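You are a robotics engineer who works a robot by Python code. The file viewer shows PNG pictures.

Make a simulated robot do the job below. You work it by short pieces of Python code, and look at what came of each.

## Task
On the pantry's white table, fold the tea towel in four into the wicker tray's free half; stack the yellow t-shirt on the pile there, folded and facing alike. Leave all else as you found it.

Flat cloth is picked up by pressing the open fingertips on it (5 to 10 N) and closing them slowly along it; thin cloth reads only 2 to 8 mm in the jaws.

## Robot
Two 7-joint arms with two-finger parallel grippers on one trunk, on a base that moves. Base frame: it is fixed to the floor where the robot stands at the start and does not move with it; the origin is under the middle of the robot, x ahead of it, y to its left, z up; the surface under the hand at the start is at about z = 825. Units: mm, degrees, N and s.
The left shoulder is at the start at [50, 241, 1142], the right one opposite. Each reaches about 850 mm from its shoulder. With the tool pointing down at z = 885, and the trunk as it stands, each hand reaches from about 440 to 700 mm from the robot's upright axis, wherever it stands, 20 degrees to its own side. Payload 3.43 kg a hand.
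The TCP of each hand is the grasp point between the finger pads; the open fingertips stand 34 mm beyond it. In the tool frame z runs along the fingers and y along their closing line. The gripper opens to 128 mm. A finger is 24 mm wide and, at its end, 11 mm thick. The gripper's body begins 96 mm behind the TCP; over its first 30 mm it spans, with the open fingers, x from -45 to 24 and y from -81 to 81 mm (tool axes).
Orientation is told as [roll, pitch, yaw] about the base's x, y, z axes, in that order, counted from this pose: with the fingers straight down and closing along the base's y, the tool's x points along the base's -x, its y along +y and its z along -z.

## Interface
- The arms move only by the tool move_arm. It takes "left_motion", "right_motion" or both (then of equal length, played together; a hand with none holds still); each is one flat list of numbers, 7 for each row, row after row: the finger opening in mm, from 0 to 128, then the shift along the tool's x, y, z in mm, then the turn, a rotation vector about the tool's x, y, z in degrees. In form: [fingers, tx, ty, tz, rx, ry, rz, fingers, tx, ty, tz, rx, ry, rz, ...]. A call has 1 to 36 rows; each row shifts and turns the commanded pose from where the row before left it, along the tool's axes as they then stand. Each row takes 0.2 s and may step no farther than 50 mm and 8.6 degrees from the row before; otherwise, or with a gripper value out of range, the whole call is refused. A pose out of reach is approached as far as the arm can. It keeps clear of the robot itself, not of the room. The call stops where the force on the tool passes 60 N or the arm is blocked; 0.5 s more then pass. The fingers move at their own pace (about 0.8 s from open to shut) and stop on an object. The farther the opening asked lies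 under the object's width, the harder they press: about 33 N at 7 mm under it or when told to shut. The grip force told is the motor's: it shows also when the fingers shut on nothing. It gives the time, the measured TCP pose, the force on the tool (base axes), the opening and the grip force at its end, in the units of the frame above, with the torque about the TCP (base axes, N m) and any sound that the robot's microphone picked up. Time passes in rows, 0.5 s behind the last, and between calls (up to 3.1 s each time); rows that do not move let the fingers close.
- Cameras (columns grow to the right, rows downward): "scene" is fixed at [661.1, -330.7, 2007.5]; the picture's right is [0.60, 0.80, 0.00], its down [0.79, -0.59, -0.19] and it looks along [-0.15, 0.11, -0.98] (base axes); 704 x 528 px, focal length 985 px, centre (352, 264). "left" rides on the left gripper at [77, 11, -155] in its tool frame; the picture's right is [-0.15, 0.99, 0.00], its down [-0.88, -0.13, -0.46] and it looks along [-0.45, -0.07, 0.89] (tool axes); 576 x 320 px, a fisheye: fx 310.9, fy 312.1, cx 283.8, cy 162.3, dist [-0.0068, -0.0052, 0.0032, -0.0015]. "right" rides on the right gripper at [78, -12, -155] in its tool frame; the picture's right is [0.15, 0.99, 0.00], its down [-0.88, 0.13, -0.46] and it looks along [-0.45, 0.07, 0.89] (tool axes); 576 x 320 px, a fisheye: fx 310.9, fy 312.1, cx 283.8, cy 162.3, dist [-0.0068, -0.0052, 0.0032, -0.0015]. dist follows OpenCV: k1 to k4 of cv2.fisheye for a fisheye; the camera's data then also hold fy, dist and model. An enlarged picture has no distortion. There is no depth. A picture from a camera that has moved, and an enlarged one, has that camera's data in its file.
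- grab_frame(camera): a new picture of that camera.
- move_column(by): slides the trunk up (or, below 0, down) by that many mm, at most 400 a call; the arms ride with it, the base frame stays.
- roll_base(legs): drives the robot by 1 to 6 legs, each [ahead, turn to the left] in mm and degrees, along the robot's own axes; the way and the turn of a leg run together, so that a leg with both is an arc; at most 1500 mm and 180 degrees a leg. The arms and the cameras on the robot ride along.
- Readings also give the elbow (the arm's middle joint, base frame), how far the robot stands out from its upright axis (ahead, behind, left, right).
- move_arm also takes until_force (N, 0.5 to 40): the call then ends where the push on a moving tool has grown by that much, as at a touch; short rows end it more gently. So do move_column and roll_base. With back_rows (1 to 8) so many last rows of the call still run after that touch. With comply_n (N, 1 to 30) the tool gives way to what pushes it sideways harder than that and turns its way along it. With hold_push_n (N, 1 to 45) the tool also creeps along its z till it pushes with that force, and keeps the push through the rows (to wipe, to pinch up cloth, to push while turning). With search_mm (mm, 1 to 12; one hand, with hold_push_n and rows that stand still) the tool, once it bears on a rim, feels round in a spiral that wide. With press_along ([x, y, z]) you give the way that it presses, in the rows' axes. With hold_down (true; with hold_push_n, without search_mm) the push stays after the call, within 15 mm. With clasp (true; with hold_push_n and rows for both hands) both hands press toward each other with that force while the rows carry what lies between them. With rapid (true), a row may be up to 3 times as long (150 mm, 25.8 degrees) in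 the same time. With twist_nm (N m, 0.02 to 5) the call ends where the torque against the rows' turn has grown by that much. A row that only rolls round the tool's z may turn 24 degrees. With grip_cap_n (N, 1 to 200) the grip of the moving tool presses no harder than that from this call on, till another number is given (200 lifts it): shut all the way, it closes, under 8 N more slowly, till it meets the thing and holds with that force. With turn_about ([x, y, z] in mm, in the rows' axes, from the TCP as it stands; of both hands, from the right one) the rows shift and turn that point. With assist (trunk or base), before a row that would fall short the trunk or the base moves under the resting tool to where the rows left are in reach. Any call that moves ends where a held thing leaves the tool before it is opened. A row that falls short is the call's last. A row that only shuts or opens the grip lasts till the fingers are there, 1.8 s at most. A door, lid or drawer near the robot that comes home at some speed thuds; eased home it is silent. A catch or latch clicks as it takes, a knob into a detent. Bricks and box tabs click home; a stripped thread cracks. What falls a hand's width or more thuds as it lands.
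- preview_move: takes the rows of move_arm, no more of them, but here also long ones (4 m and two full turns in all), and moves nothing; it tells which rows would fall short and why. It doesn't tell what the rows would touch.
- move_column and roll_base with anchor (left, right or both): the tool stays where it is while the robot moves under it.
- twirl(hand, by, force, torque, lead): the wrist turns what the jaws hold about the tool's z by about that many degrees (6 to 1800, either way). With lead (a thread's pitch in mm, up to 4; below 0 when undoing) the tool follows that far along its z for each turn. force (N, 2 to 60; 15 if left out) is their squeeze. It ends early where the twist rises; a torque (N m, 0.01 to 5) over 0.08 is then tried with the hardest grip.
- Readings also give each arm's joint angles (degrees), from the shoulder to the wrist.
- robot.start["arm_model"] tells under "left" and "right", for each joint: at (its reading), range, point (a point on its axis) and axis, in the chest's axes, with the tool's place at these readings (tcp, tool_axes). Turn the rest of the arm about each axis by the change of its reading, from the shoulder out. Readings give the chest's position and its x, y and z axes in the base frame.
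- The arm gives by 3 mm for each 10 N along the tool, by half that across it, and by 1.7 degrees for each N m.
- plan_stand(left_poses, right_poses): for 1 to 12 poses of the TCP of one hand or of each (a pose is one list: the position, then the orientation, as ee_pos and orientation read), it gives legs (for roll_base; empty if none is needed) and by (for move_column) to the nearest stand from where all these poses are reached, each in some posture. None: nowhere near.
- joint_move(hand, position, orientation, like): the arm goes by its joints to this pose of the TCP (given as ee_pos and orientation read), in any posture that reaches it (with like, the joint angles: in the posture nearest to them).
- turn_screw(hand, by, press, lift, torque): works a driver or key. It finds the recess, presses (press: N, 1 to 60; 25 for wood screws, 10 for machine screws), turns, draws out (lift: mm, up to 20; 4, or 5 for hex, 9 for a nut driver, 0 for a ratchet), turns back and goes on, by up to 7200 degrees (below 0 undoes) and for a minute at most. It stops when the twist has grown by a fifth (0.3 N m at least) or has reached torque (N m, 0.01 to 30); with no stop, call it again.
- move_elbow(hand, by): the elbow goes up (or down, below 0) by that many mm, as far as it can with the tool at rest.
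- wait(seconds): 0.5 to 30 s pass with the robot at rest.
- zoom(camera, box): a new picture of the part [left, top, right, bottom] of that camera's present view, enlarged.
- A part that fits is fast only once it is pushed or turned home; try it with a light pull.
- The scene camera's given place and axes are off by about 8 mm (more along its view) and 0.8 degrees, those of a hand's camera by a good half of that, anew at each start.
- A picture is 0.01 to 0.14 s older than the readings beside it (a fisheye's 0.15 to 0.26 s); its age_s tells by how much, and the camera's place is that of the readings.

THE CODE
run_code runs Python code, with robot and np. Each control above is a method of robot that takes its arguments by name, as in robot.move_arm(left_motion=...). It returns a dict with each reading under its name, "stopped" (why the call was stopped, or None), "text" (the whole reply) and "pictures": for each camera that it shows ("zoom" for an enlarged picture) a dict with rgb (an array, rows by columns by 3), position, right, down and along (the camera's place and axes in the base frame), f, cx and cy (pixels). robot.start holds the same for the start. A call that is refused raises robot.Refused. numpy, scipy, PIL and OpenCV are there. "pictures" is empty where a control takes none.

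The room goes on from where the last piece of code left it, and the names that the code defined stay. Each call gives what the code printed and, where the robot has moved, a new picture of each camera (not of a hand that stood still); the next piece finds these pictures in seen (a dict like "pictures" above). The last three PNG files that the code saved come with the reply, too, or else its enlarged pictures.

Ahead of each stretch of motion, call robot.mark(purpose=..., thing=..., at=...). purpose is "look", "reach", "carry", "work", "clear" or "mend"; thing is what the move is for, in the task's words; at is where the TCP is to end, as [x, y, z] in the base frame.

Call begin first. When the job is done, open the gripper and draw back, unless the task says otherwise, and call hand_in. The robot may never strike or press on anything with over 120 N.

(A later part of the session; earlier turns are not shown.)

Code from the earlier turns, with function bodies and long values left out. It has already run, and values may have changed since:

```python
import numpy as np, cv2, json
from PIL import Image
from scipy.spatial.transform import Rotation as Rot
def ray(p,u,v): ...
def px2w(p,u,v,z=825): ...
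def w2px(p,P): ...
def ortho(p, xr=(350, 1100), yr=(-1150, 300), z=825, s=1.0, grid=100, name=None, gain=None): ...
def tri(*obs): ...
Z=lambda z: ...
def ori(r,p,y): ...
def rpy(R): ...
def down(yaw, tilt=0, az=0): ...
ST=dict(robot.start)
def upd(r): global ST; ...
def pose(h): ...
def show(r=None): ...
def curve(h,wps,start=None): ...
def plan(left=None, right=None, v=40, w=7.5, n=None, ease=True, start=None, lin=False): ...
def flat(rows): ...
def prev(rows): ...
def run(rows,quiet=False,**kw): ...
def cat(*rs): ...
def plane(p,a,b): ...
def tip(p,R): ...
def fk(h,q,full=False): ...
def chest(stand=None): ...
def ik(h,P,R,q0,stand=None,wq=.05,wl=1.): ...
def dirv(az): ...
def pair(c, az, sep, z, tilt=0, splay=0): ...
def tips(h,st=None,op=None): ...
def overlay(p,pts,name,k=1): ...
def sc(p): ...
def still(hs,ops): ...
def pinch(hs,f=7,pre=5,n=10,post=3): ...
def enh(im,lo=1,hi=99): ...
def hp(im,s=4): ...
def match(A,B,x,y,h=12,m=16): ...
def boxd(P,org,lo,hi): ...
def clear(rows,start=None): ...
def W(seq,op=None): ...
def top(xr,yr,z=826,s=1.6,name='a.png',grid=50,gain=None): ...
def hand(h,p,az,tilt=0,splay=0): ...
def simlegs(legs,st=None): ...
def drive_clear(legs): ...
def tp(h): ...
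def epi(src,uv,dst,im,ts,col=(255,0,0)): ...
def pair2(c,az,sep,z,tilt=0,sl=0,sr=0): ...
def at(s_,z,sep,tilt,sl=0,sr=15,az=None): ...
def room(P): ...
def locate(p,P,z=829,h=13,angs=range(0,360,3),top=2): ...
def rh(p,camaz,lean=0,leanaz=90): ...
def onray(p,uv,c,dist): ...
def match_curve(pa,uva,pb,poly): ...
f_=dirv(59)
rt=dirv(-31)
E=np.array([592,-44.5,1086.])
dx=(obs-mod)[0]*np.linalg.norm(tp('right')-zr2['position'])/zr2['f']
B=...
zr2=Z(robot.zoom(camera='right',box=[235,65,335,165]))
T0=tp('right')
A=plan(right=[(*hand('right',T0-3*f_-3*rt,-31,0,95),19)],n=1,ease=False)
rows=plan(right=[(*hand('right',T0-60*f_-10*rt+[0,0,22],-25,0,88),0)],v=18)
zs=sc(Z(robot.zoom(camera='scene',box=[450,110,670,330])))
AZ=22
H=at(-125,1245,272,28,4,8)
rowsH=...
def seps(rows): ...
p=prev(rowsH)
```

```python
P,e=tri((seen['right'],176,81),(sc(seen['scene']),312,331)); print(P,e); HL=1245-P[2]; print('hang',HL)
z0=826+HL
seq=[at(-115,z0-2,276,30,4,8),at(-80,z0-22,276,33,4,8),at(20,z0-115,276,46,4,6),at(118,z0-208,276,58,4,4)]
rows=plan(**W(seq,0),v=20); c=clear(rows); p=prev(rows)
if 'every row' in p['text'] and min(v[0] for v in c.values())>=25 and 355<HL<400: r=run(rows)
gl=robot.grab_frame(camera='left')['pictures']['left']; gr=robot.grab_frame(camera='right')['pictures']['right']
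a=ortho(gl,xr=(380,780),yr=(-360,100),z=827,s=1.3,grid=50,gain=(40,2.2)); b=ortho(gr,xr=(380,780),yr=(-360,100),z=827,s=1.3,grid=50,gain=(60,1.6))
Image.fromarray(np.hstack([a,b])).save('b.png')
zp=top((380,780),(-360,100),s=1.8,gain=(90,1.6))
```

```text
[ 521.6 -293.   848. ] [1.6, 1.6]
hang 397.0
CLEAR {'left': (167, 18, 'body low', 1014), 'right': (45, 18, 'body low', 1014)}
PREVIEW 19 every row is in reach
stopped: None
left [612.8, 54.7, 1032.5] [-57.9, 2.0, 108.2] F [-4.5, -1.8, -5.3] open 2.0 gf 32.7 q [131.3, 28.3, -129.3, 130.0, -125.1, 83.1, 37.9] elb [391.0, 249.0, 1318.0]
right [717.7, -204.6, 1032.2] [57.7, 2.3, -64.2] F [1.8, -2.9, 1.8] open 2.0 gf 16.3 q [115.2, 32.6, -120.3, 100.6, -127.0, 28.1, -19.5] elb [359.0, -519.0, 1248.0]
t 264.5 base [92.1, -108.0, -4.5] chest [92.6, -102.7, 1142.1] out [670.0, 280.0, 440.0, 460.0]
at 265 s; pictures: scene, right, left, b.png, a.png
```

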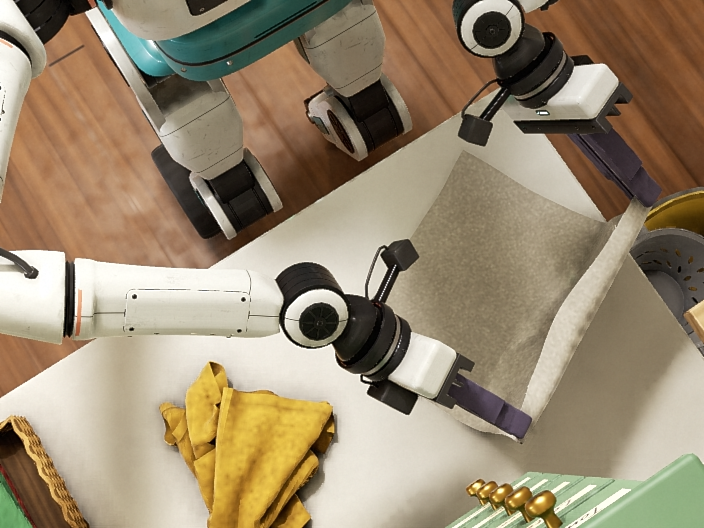

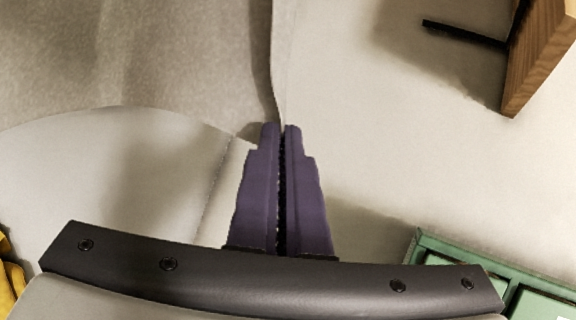

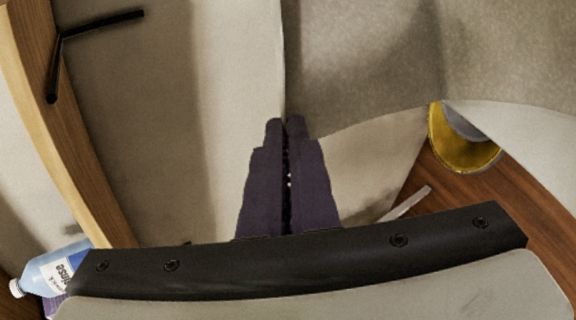

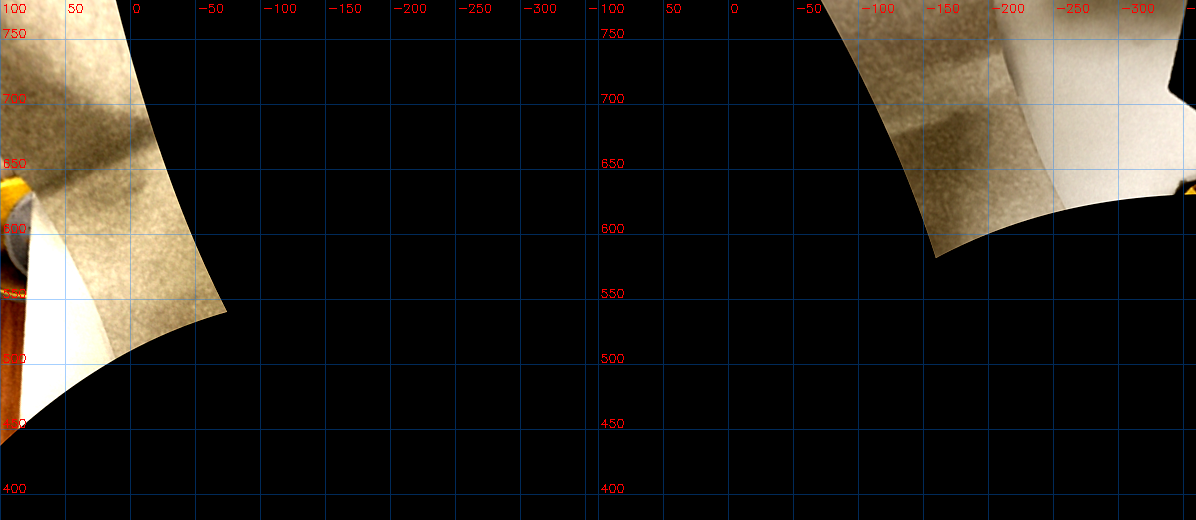

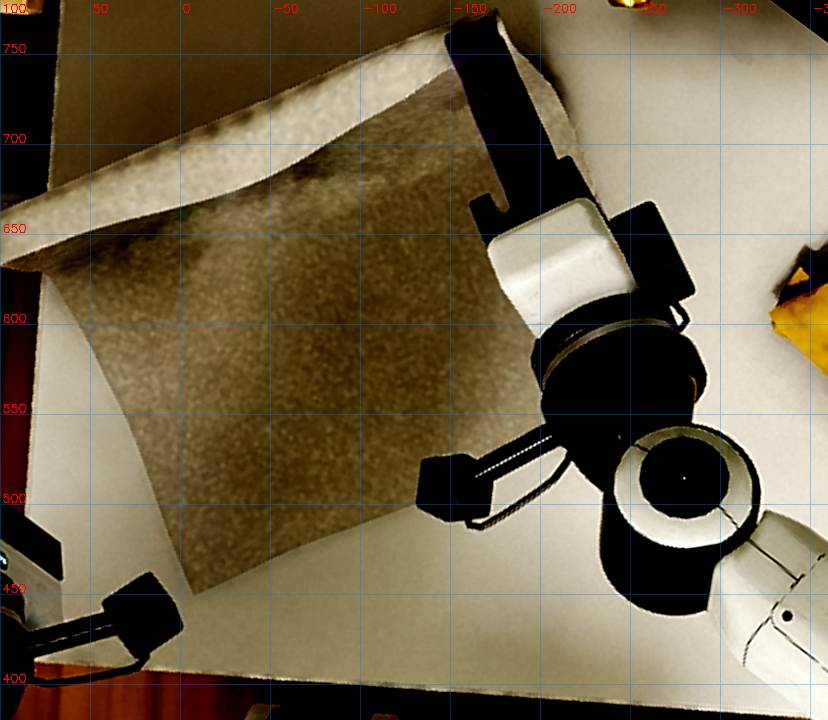

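```python
seq=[at(50,962,276,52,4,5),at(-35,880,276,44,4,6)]
rows=plan(**W(seq,0),v=20); c=clear(rows); p=prev(rows)
if 'every row' in p['text']: r=run(rows)
gl=robot.grab_frame(camera='left')['pictures']['left']; gr=robot.grab_frame(camera='right')['pictures']['right']
a=ortho(gl,xr=(380,780),yr=(-360,100),z=827,s=1.3,grid=50,gain=(40,2.2)); b=ortho(gr,xr=(380,780),yr=(-360,100),z=827,s=1.3,grid=50,gain=(60,1.6))
Image.fromarray(np.hstack([a,b])).save('b.png')
zp=top((380,780),(-360,100),s=1.8,gain=(90,1.6)); print(tp('left'),tp('right'))
```

```text
CLEAR {'left': (172, 0, 'body low', 916), 'right': (49, 0, 'body low', 915)}
PREVIEW 12 every row is in reach
stopped: None
left [476.2, -1.3, 904.7] [-44.0, 2.9, 109.6] F [-3.6, -1.2, -4.2] open 2.0 gf 33.4 q [114.0, 10.9, -124.3, 139.3, -119.8, 91.3, 66.2] elb [450.0, 153.0, 1255.0]
right [581.0, -260.4, 904.3] [44.5, 4.3, -63.8] F [2.8, -1.6, 3.4] open 2.0 gf 16.0 q [106.5, 50.2, -123.5, 123.9, -136.3, 36.8, -19.2] elb [310.0, -590.0, 1190.0]
t 267.7 base [92.1, -108.1, -4.5] chest [92.6, -102.5, 1140.2] out [530.0, 280.0, 360.0, 540.0]
[498.86495613   5.45714159 880.27376818] [ 601.57970986 -248.2470511   880.11774669]
at 268 s; pictures: scene, right, left, b.png, a.png
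```

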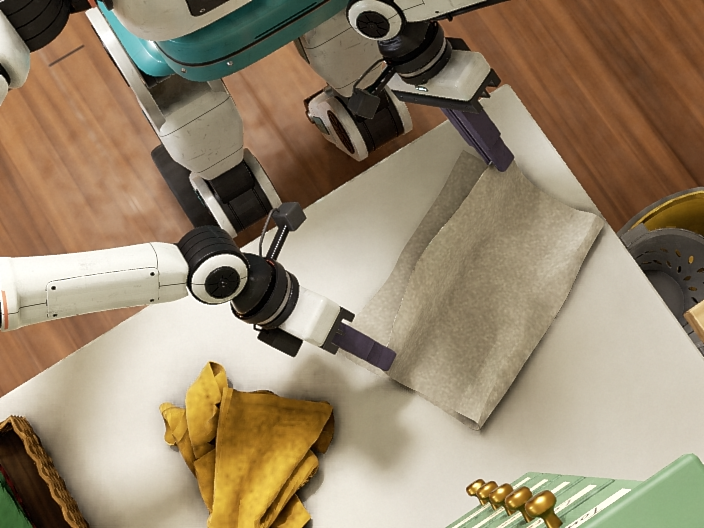

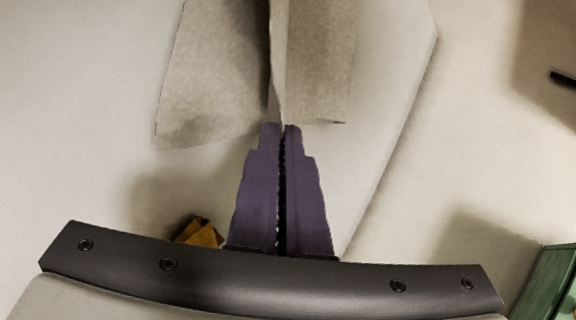

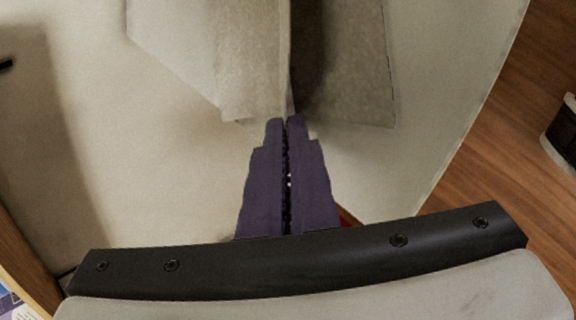

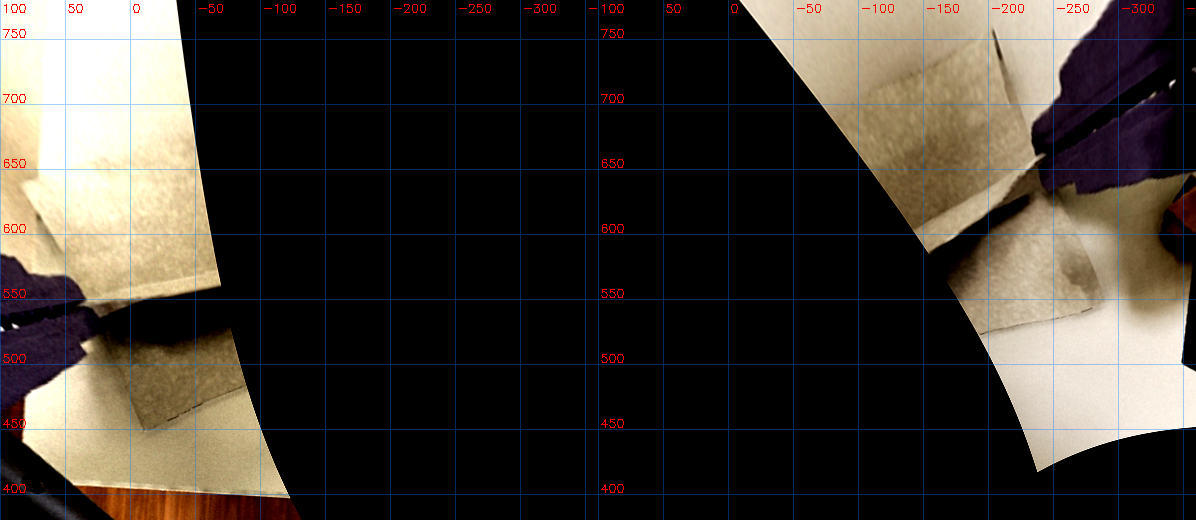

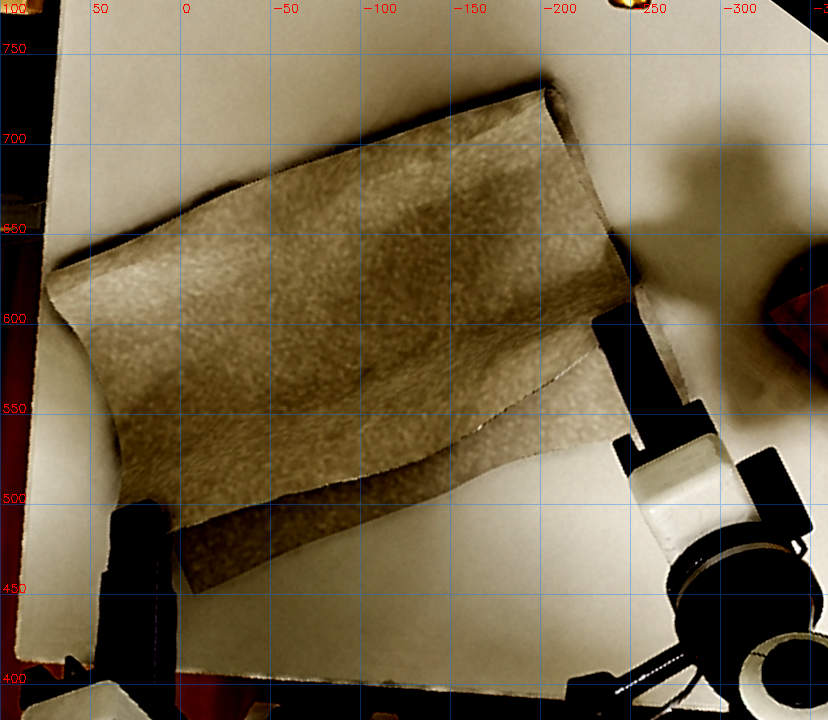

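```python
rows=plan(left=[(*hand('left',[481,-6,843],20,42,4),0)],right=[(*hand('right',[572.5,-265.5,843],20,42,6),0)],v=12)
r=run(rows)
gl=robot.grab_frame(camera='left')['pictures']['left']; gr=robot.grab_frame(camera='right')['pictures']['right']
zp=top((400,760),(-330,100),s=2,gain=(90,1.6)); print(tp('left'),tp('right'))
```

```text
stopped: None
left [459.1, -12.2, 867.8] [-42.4, 3.2, 107.6] F [-3.8, -1.8, -4.2] open 2.0 gf 32.8 q [108.1, 6.7, -127.4, 138.6, -125.1, 91.7, 70.6] elb [461.0, 131.0, 1224.0]
right [552.9, -276.7, 868.0] [42.1, 4.4, -66.1] F [1.1, -1.7, 3.2] open 2.0 gf 16.3 q [98.8, 54.6, -121.2, 127.5, -142.5, 41.1, -17.6] elb [297.0, -604.0, 1159.0]
t 269.3 base [92.1, -108.1, -4.5] chest [92.6, -102.8, 1139.5] out [500.0, 280.0, 340.0, 550.0]
[481.37689998  -6.60371524 842.7316669 ] [ 572.95585349 -265.69554672  842.84717215]
at 269 s; pictures: scene, right, left, a.png
```

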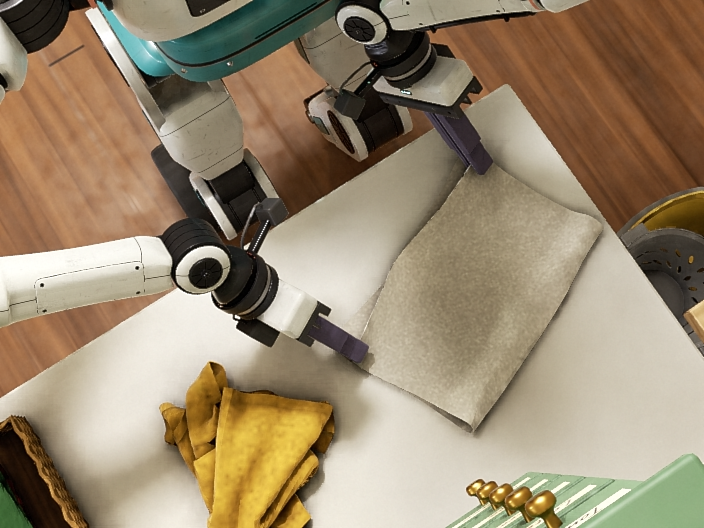

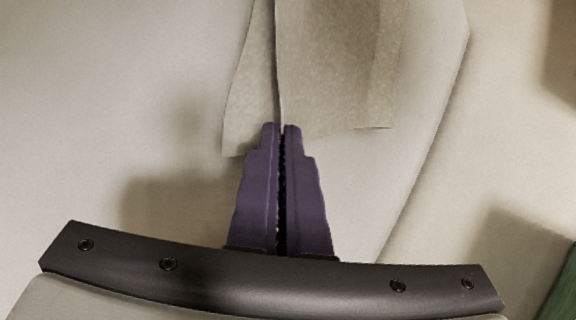

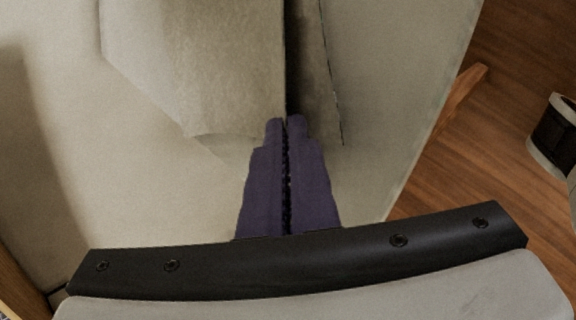

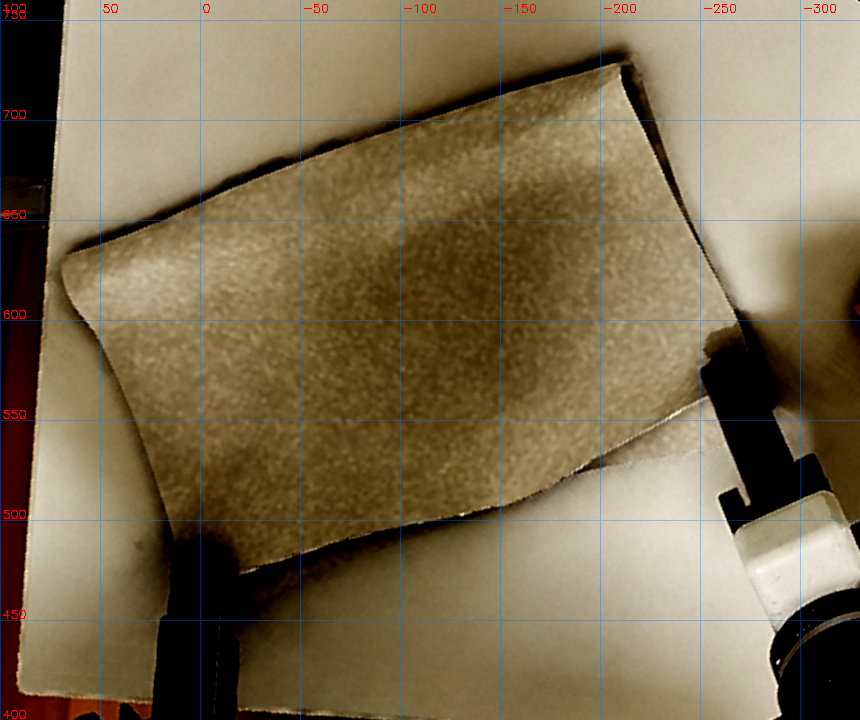

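```python
n_=dirv(110)
rows=plan(left=[(*hand('left',np.array([481,-6,838])+5*n_,20,42,4),0)],right=[(*hand('right',np.array([571.5,-266,838])-5*n_,20,42,6),0)],n=3)
r=run(rows)
zp=top((400,760),(-330,100),s=2,gain=(90,1.6)); print(tp('left'),tp('right'))
```

```text
stopped: None
left [457.9, -8.3, 863.6] [-42.3, 3.4, 106.7] F [-0.2, -5.8, -4.6] open 2.0 gf 32.7 q [107.7, 7.3, -128.7, 139.5, -127.2, 91.4, 70.8] elb [461.0, 134.0, 1222.0]
right [550.9, -279.1, 862.7] [42.1, 4.8, -65.6] F [0.2, 4.4, 1.1] open 2.0 gf 16.4 q [98.1, 55.3, -121.6, 127.2, -143.1, 39.8, -18.3] elb [293.0, -607.0, 1156.0]
t 270.4 base [92.1, -108.0, -4.5] chest [92.7, -102.7, 1139.5] out [500.0, 280.0, 340.0, 550.0]
[480.24587261  -3.1529951  838.49680662] [ 570.78653807 -267.76107595  837.56129667]
at 270 s; pictures: scene, right, left, a.png
```

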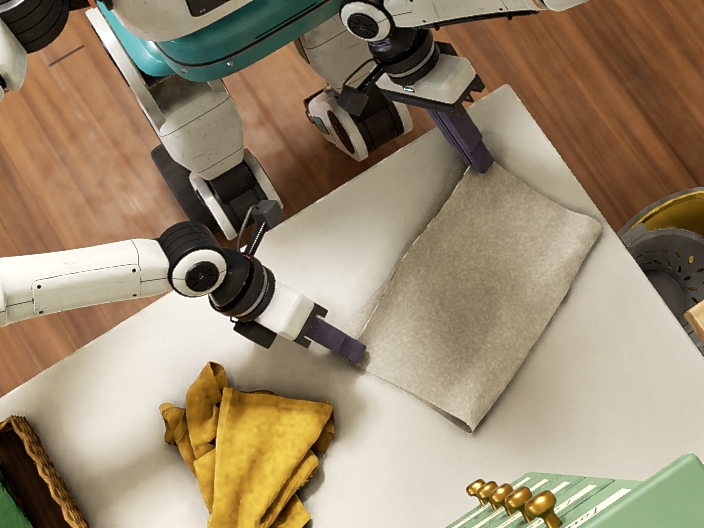

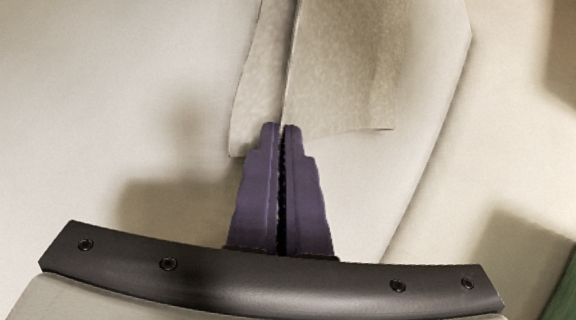

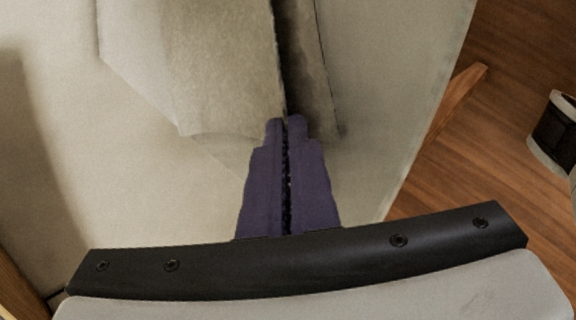

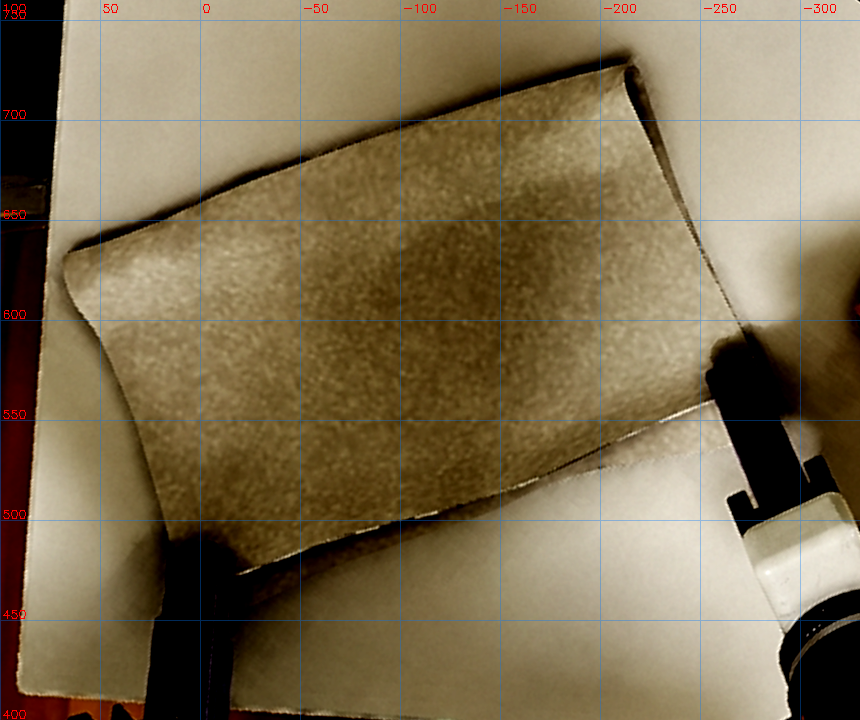

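```python
u=dirv(20)
TL=np.array([481,-6,839])+4*n_+9*u; TR=np.array([571.5,-266,839])-4*n_+6*u
r=run(plan(left=[(*hand('left',TL,20,42,4),0)],right=[(*hand('right',TR,20,42,6),0)],n=3),quiet=True)
robot.mark(purpose='clear',thing='tea towel',at=[440,-30,970])
s3=pair2((505,-148),8,280,925,20,4,8)
B=plan(left=[(*hand('left',TL-16*u+[0,0,20],20,41,4),14),(*s3['left'],70)],right=[(*hand('right',TR-16*u+[0,0,20],20,41,6),14),(*s3['right'],70)],v=20)
rows=cat(still(['left','right'],[14]),B)
for h in rows: rows[h][:4,0]=14
p=prev(rows)
if 'every row' in p['text']: run(rows)
zp=top((400,760),(-330,100),s=2,gain=(90,1.6))
```

```text
PREVIEW 8 every row is in reach
stopped: None
left [473.0, -7.1, 956.7] [-19.8, 3.3, 97.3] F [-1.0, -0.3, -2.9] open 69.8 gf 0.0 q [122.5, 35.4, -113.0, 134.7, -93.6, 72.8, 20.1] elb [400.0, 280.0, 1274.0]
right [515.3, -295.9, 956.6] [20.4, 7.1, -79.8] F [1.2, 0.6, 1.6] open 70.6 gf 0.1 q [120.2, 51.1, -117.0, 124.8, -90.0, 60.3, -30.7] elb [289.0, -591.0, 1236.0]
t 274.5 base [92.1, -108.1, -4.5] chest [92.6, -102.6, 1139.2] out [490.0, 280.0, 470.0, 540.0]
at 274 s; pictures: scene, right, left, a.png
```

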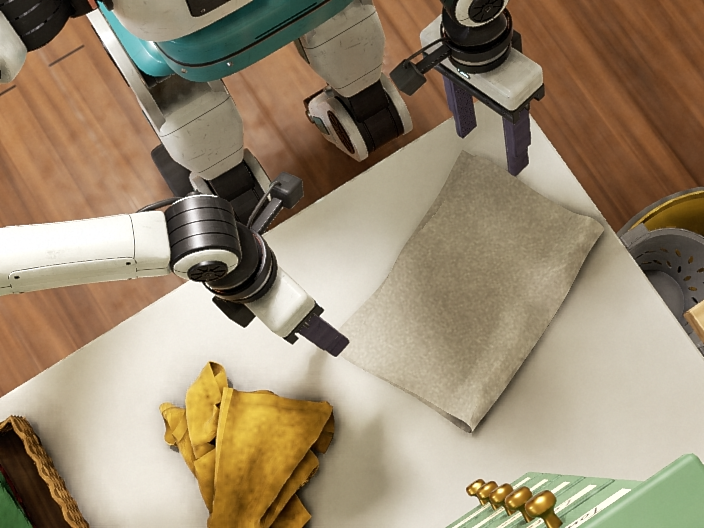

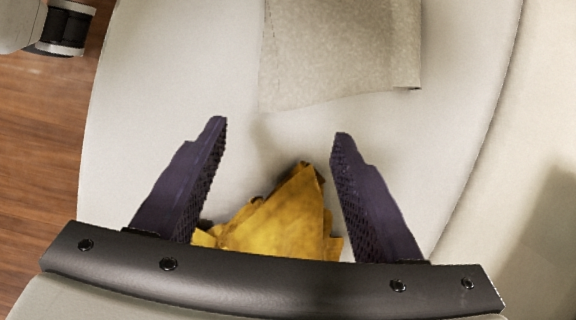

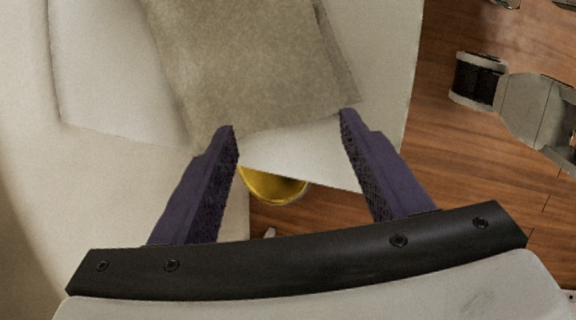

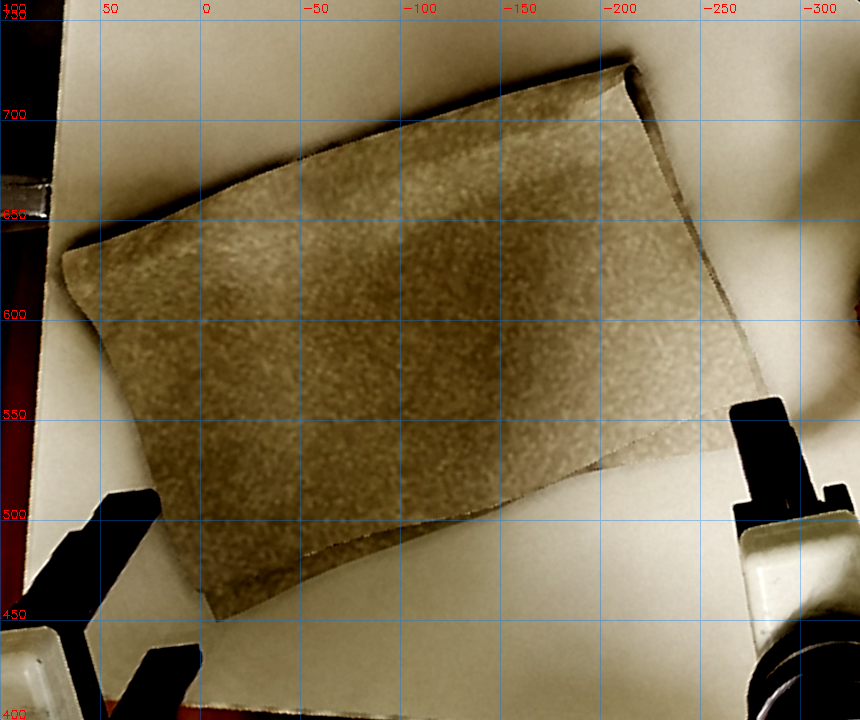

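```python
def axis_at(h,P,az,sp,z):
    p,R=hand(h,P,az,0,sp); a=R.apply([0,0,1]); return p+a*(z-P[2])/a[2],R
PR=np.array([522.2,-147.3,831.]); PL=np.array([681.,-87,830]); AZL=-69.5; AZR=-71.6
seq=[pair((530,-140),-28,250,905,6,6),pair2((580,-122),-62,190,872,0,2,16)]
rows=plan(left=[(*seq[0]['left'],90),(*seq[1]['left'],104),(*axis_at('left',PL,AZL,2,860),104)],right=[(*seq[0]['right'],100),(*seq[1]['right'],124),(*axis_at('right',PR,AZR,20,848),124)],v=35)
c=clear(rows); p=prev(rows)
robot.mark(purpose='reach',thing='tea towel',at=[681,-87,864])
if 'every row' in p['text'] and min(v[0] for v in c.values())>=12: run(rows)
gl=robot.grab_frame(camera='left')['pictures']['left']; gr=robot.grab_frame(camera='right')['pictures']['right']
zr=Z(robot.zoom(camera='right',box=[150,70,410,230]))
def land(h,z):
    R=pose(h)[1]; a=R.apply([0,0,1]); T=tips(h); return T+a*(z-T[:,2].min())/a[2]
im=enh(zr['rgb']).copy()
for u_,v_ in w2px(zr,land('right',828)): cv2.circle(im,(int(u_),int(v_)),2,(255,0,0),-1)
for u_,v_ in w2px(zr,tips('right')): cv2.circle(im,(int(u_),int(v_)),2,(0,255,0),-1)
Image.fromarray(im).save('c.png')
a=ortho(gl,xr=(400,760),yr=(-330,100),z=835,s=1.4,grid=50,gain=(40,2.2)); b=ortho(gr,xr=(400,760),yr=(-330,100),z=827,s=1.4,grid=50,gain=(60,1.6))
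Image.fromarray(np.hstack([a,b])).save('a.png')
```

```text
CLEAR {'left': (5, 12, 'body low', 978), 'right': (179, 0, 'body low', 952)}
PREVIEW 13 every row is in reach
at 274 s; pictures: scene, c.png, a.png
```

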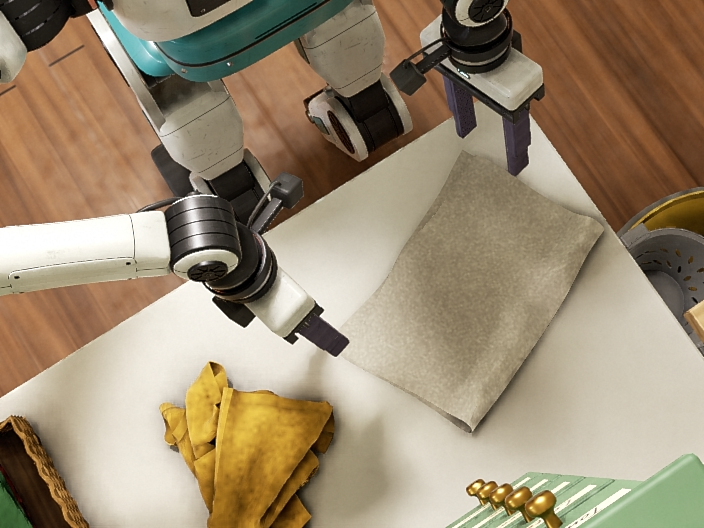

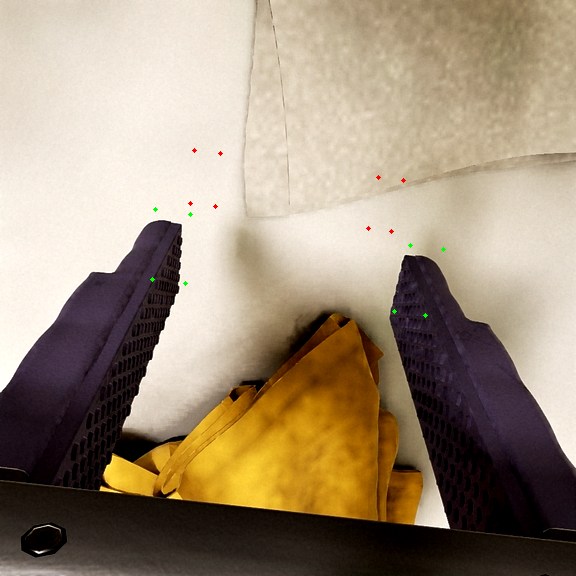

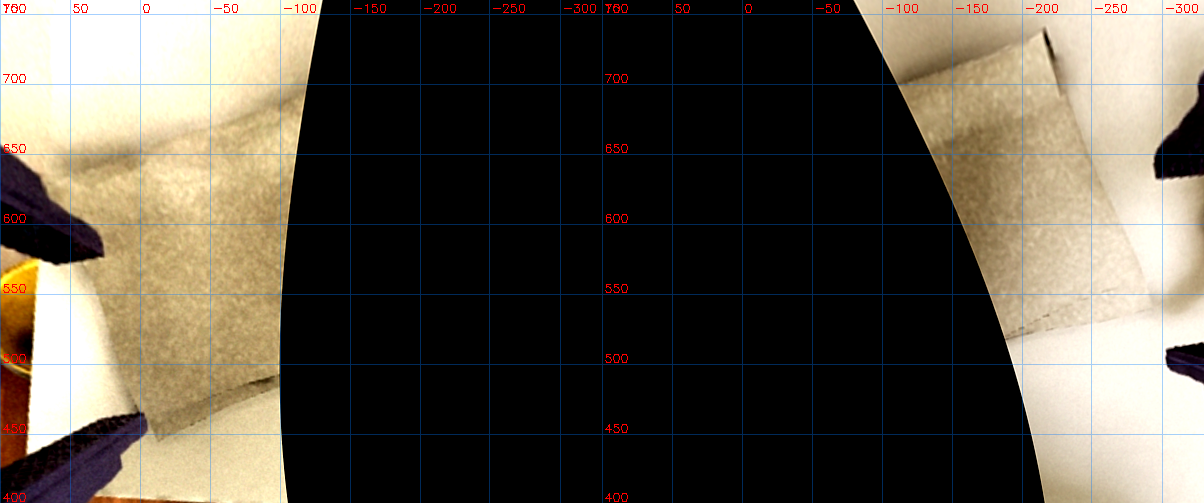

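```python
seq=[pair((530,-140),-28,250,905,6,6),pair2((580,-122),-62,195,872,0,-2,18)]
rows=plan(left=[(*seq[0]['left'],90),(*seq[1]['left'],104),(*axis_at('left',PL,AZL,-5,856),104)],right=[(*seq[0]['right'],100),(*seq[1]['right'],124),(*axis_at('right',PR,AZR,20,846),124)],v=35)
c=clear(rows); p=prev(rows)
if 'every row' in p['text'] and min(v[0] for v in c.values())>=15: run(rows)
gl=robot.grab_frame(camera='left')['pictures']['left']; gr=robot.grab_frame(camera='right')['pictures']['right']
zr=Z(robot.zoom(camera='right',box=[150,70,410,230]))
im=enh(zr['rgb']).copy()
for u_,v_ in w2px(zr,land('right',828)): cv2.circle(im,(int(u_),int(v_)),2,(255,0,0),-1)
for u_,v_ in w2px(zr,tips('right')): cv2.circle(im,(int(u_),int(v_)),2,(0,255,0),-1)
Image.fromarray(im).save('c.png')
a=ortho(gl,xr=(400,760),yr=(-330,100),z=835,s=1.4,grid=50,gain=(40,2.2)); b=ortho(gr,xr=(400,760),yr=(-330,100),z=827,s=1.4,grid=50,gain=(60,1.6))
Image.fromarray(np.hstack([a,b])).save('a.png')
print(land('right',828).round(1))
```

```text
CLEAR {'left': (25, 10, 'body low', 973), 'right': (179, 0, 'body low', 950)}
PREVIEW 13 every row is in reach
stopped: None
left [676.8, -88.1, 889.6] [0.6, -5.2, 20.4] F [-1.5, 0.0, 0.0] open 104.1 gf 0.0 q [98.3, 7.5, -109.2, 60.3, -78.9, 77.9, -104.1] elb [470.0, 131.0, 1178.0]
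right [506.4, -152.4, 876.8] [0.2, 19.9, -161.8] F [2.0, -1.9, 1.8] open 124.4 gf 0.1 q [109.9, 17.3, -117.7, 117.1, -103.9, 58.0, 81.5] elb [403.0, -445.0, 1233.0]
t 277.6 base [92.1, -108.1, -4.5] chest [92.7, -102.5, 1139.6] out [620.0, 280.0, 340.0, 380.0]
[[ 491.7  -91.9  828. ]
 [ 513.1  -84.9  836.2]
 [ 509.7  -74.4  836.2]
 [ 488.2  -81.5  828. ]
 [ 530.4 -210.2  828.4]
 [ 551.8 -203.1  836.6]
 [ 555.2 -213.6  836.6]
 [ 533.8 -220.6  828.5]]
at 278 s; pictures: scene, right, left, c.png, a.png
```

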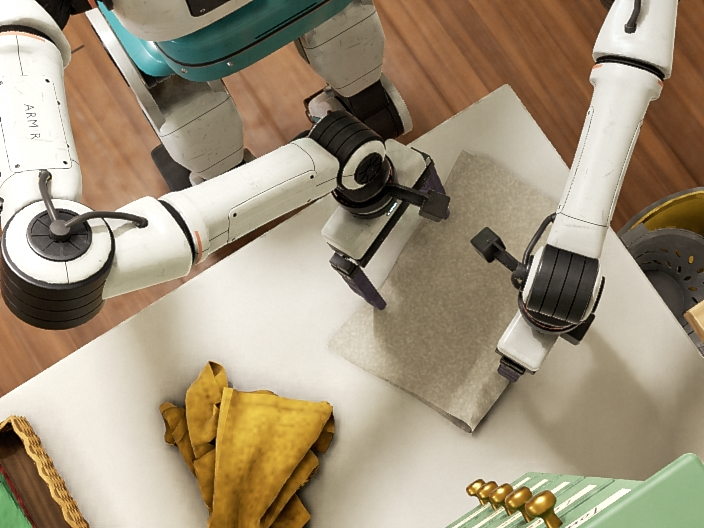

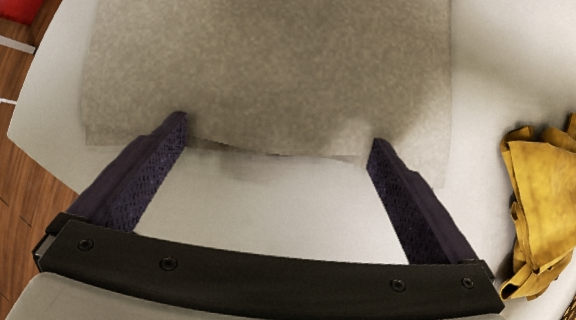

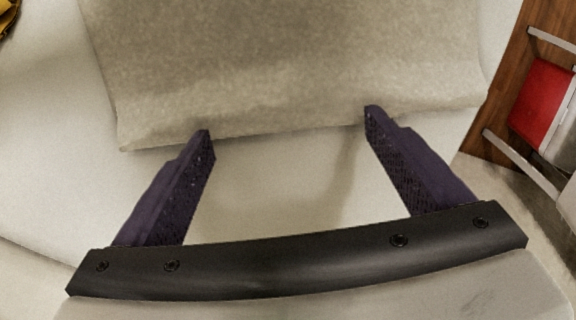

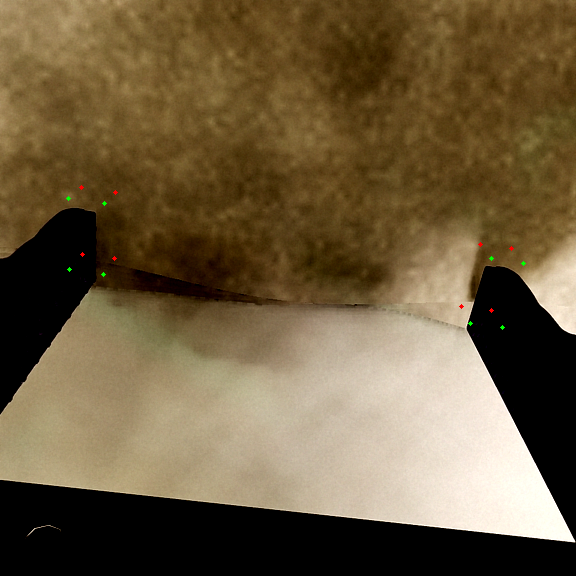

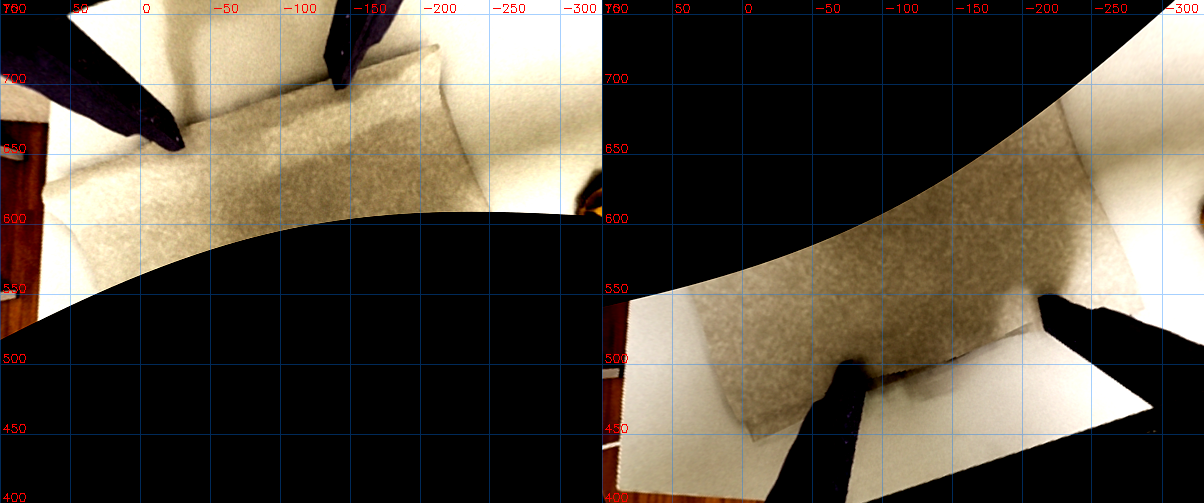

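```python
PR2=PR-1.0*dirv(18.4)
run(plan(left=[(*axis_at('left',PL,AZL,-5,835),104)],right=[(*axis_at('right',PR2,AZR,20,836),124)],n=3),quiet=True)
robot.mark(purpose='work',thing='tea towel',at=[678,-88,863])
rows={'left':still(['left'],[104]*5+list(np.linspace(104,44,8)[1:]))['left'],'right':still(['right'],[124]*5+list(np.linspace(124,44,8)[1:]))['right']}
r=run(rows,hold_push_n=9)
z1=robot.zoom(camera='right',box=[182,20,382,220]); z2=robot.zoom(camera='left',box=[186,20,386,220])
```

```text
stopped: None
left [678.7, -87.9, 861.8] [-0.2, -4.7, 20.4] F [-0.9, 2.3, 9.5] open 44.5 gf 1.7 q [95.1, 7.3, -109.6, 58.8, -80.1, 75.3, -105.0] elb [472.0, 130.0, 1160.0]
right [511.7, -149.6, 862.7] [-0.4, 20.3, -161.8] F [0.2, 1.3, 10.1] open 44.5 gf 1.5 q [107.1, 17.0, -118.1, 115.4, -106.5, 57.2, 81.4] elb [408.0, -444.0, 1219.0]
t 292.6 base [92.1, -108.0, -4.5] chest [91.3, -102.4, 1139.6] out [620.0, 280.0, 330.0, 380.0]
at 293 s; pictures: scene, right, left, 332_zoom.png, 333_zoom.png
```

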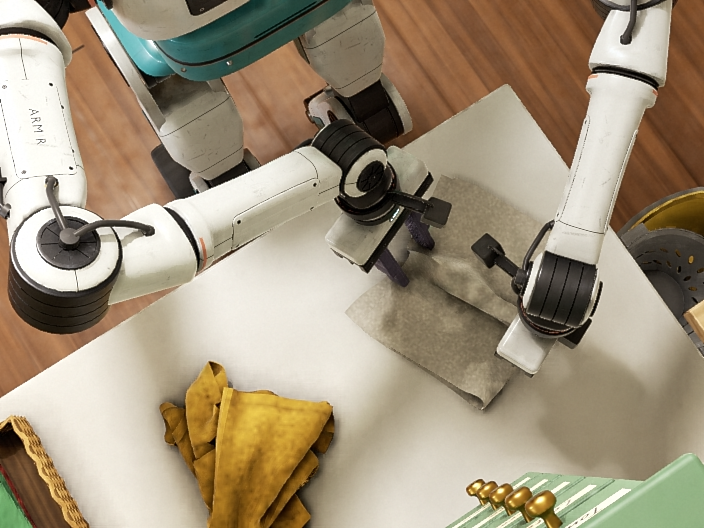

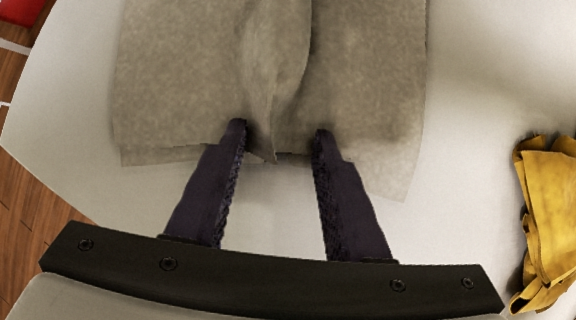

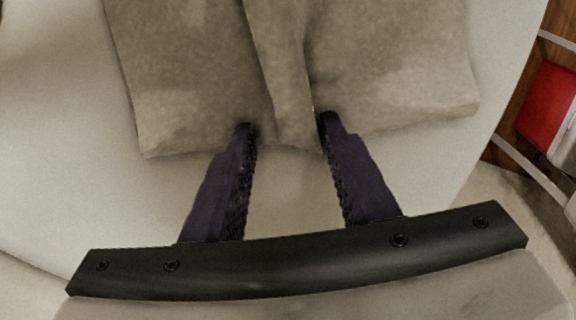

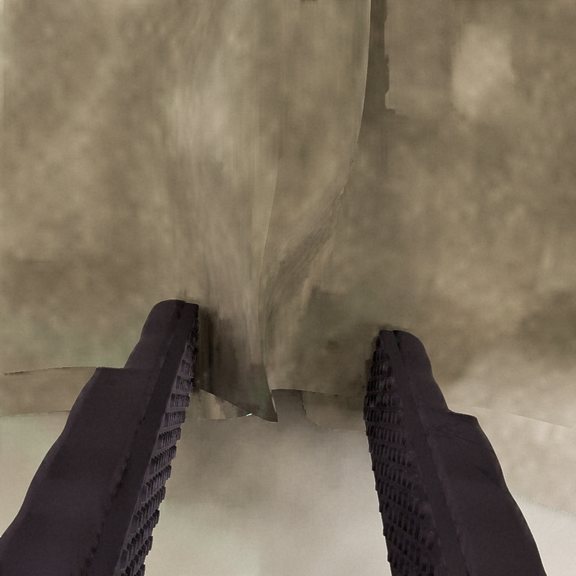

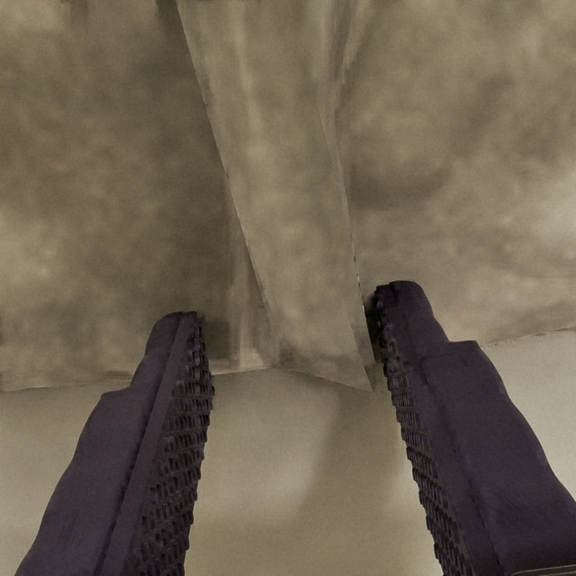

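```python
z1=Z(robot.zoom(camera='right',box=[240,120,325,190])); Image.fromarray(enh(z1['rgb'])).save('a.png')
zs=sc(Z(robot.zoom(camera='scene',box=[370,215,470,315]))); Image.fromarray(enh(zs['rgb'])).save('b.png')
```

```text
at 293 s; pictures: a.png, b.png
```

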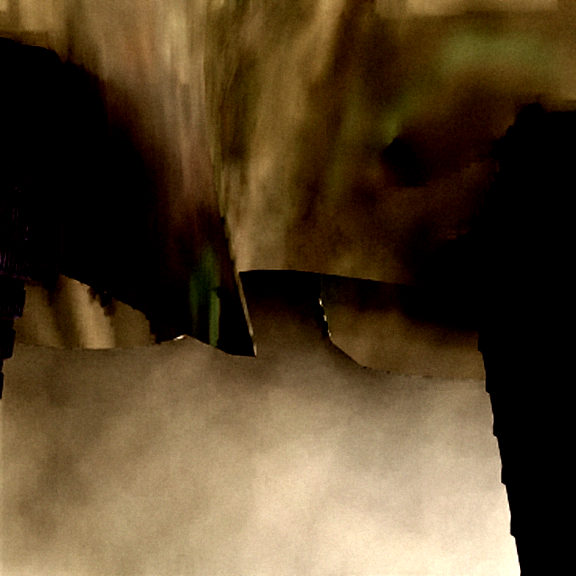

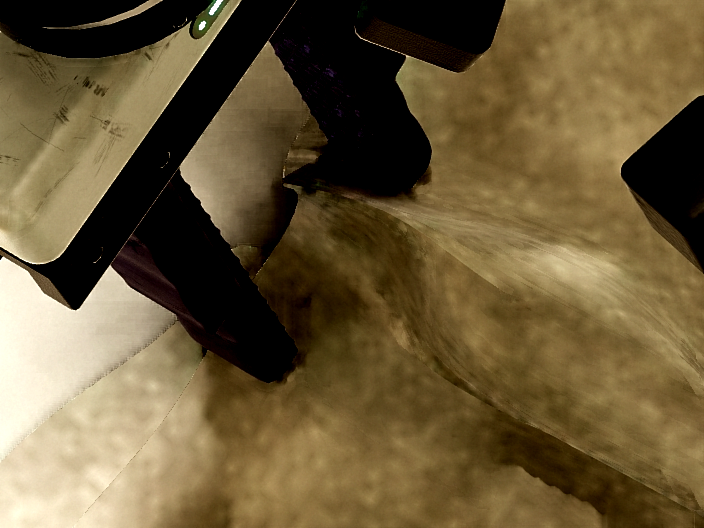

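```python
r=run(still(['left','right'],[33,22,0,0]),hold_push_n=9)
za=Z(robot.zoom(camera='right',box=[222,90,342,200])); Image.fromarray(enh(za['rgb'])).save('a.png')
if min(ST['left_opening'],ST['right_opening'])>1 and max(ST['left_opening'],ST['right_opening'])<11:
    pL,RL=pose('left'); pR,RR=pose('right')
    rows=plan(left=[(pL+[-6,-2,28],RL,0)],right=[(pR+[-6,-2,28],RR,0)],v=12); clear(rows); r=run(rows)
zr=Z(robot.zoom(camera='right',box=[160,40,410,230])); Image.fromarray(enh(zr['rgb'])).save('b.png')
zs=sc(Z(robot.zoom(camera='scene',box=[330,170,560,400]))); Image.fromarray(enh(zs['rgb'])).save('c.png')
```

```text
stopped: None
left [678.4, -88.9, 862.0] [-0.5, -5.1, 20.6] F [-3.4, 0.7, 9.7] open 15.2 gf 31.5 q [95.2, 7.5, -109.5, 59.6, -80.6, 74.8, -104.2] elb [472.0, 131.0, 1161.0]
right [512.5, -149.2, 862.9] [-0.1, 21.2, -161.4] F [3.5, -0.4, 9.9] open 6.2 gf 10.6 q [107.0, 17.0, -118.2, 115.8, -108.0, 57.4, 82.3] elb [408.0, -444.0, 1219.0]
t 298.8 base [92.1, -108.0, -4.5] chest [91.2, -102.5, 1139.6] out [620.0, 280.0, 340.0, 380.0]
at 299 s; pictures: scene, right, left, a.png, b.png, c.png
```

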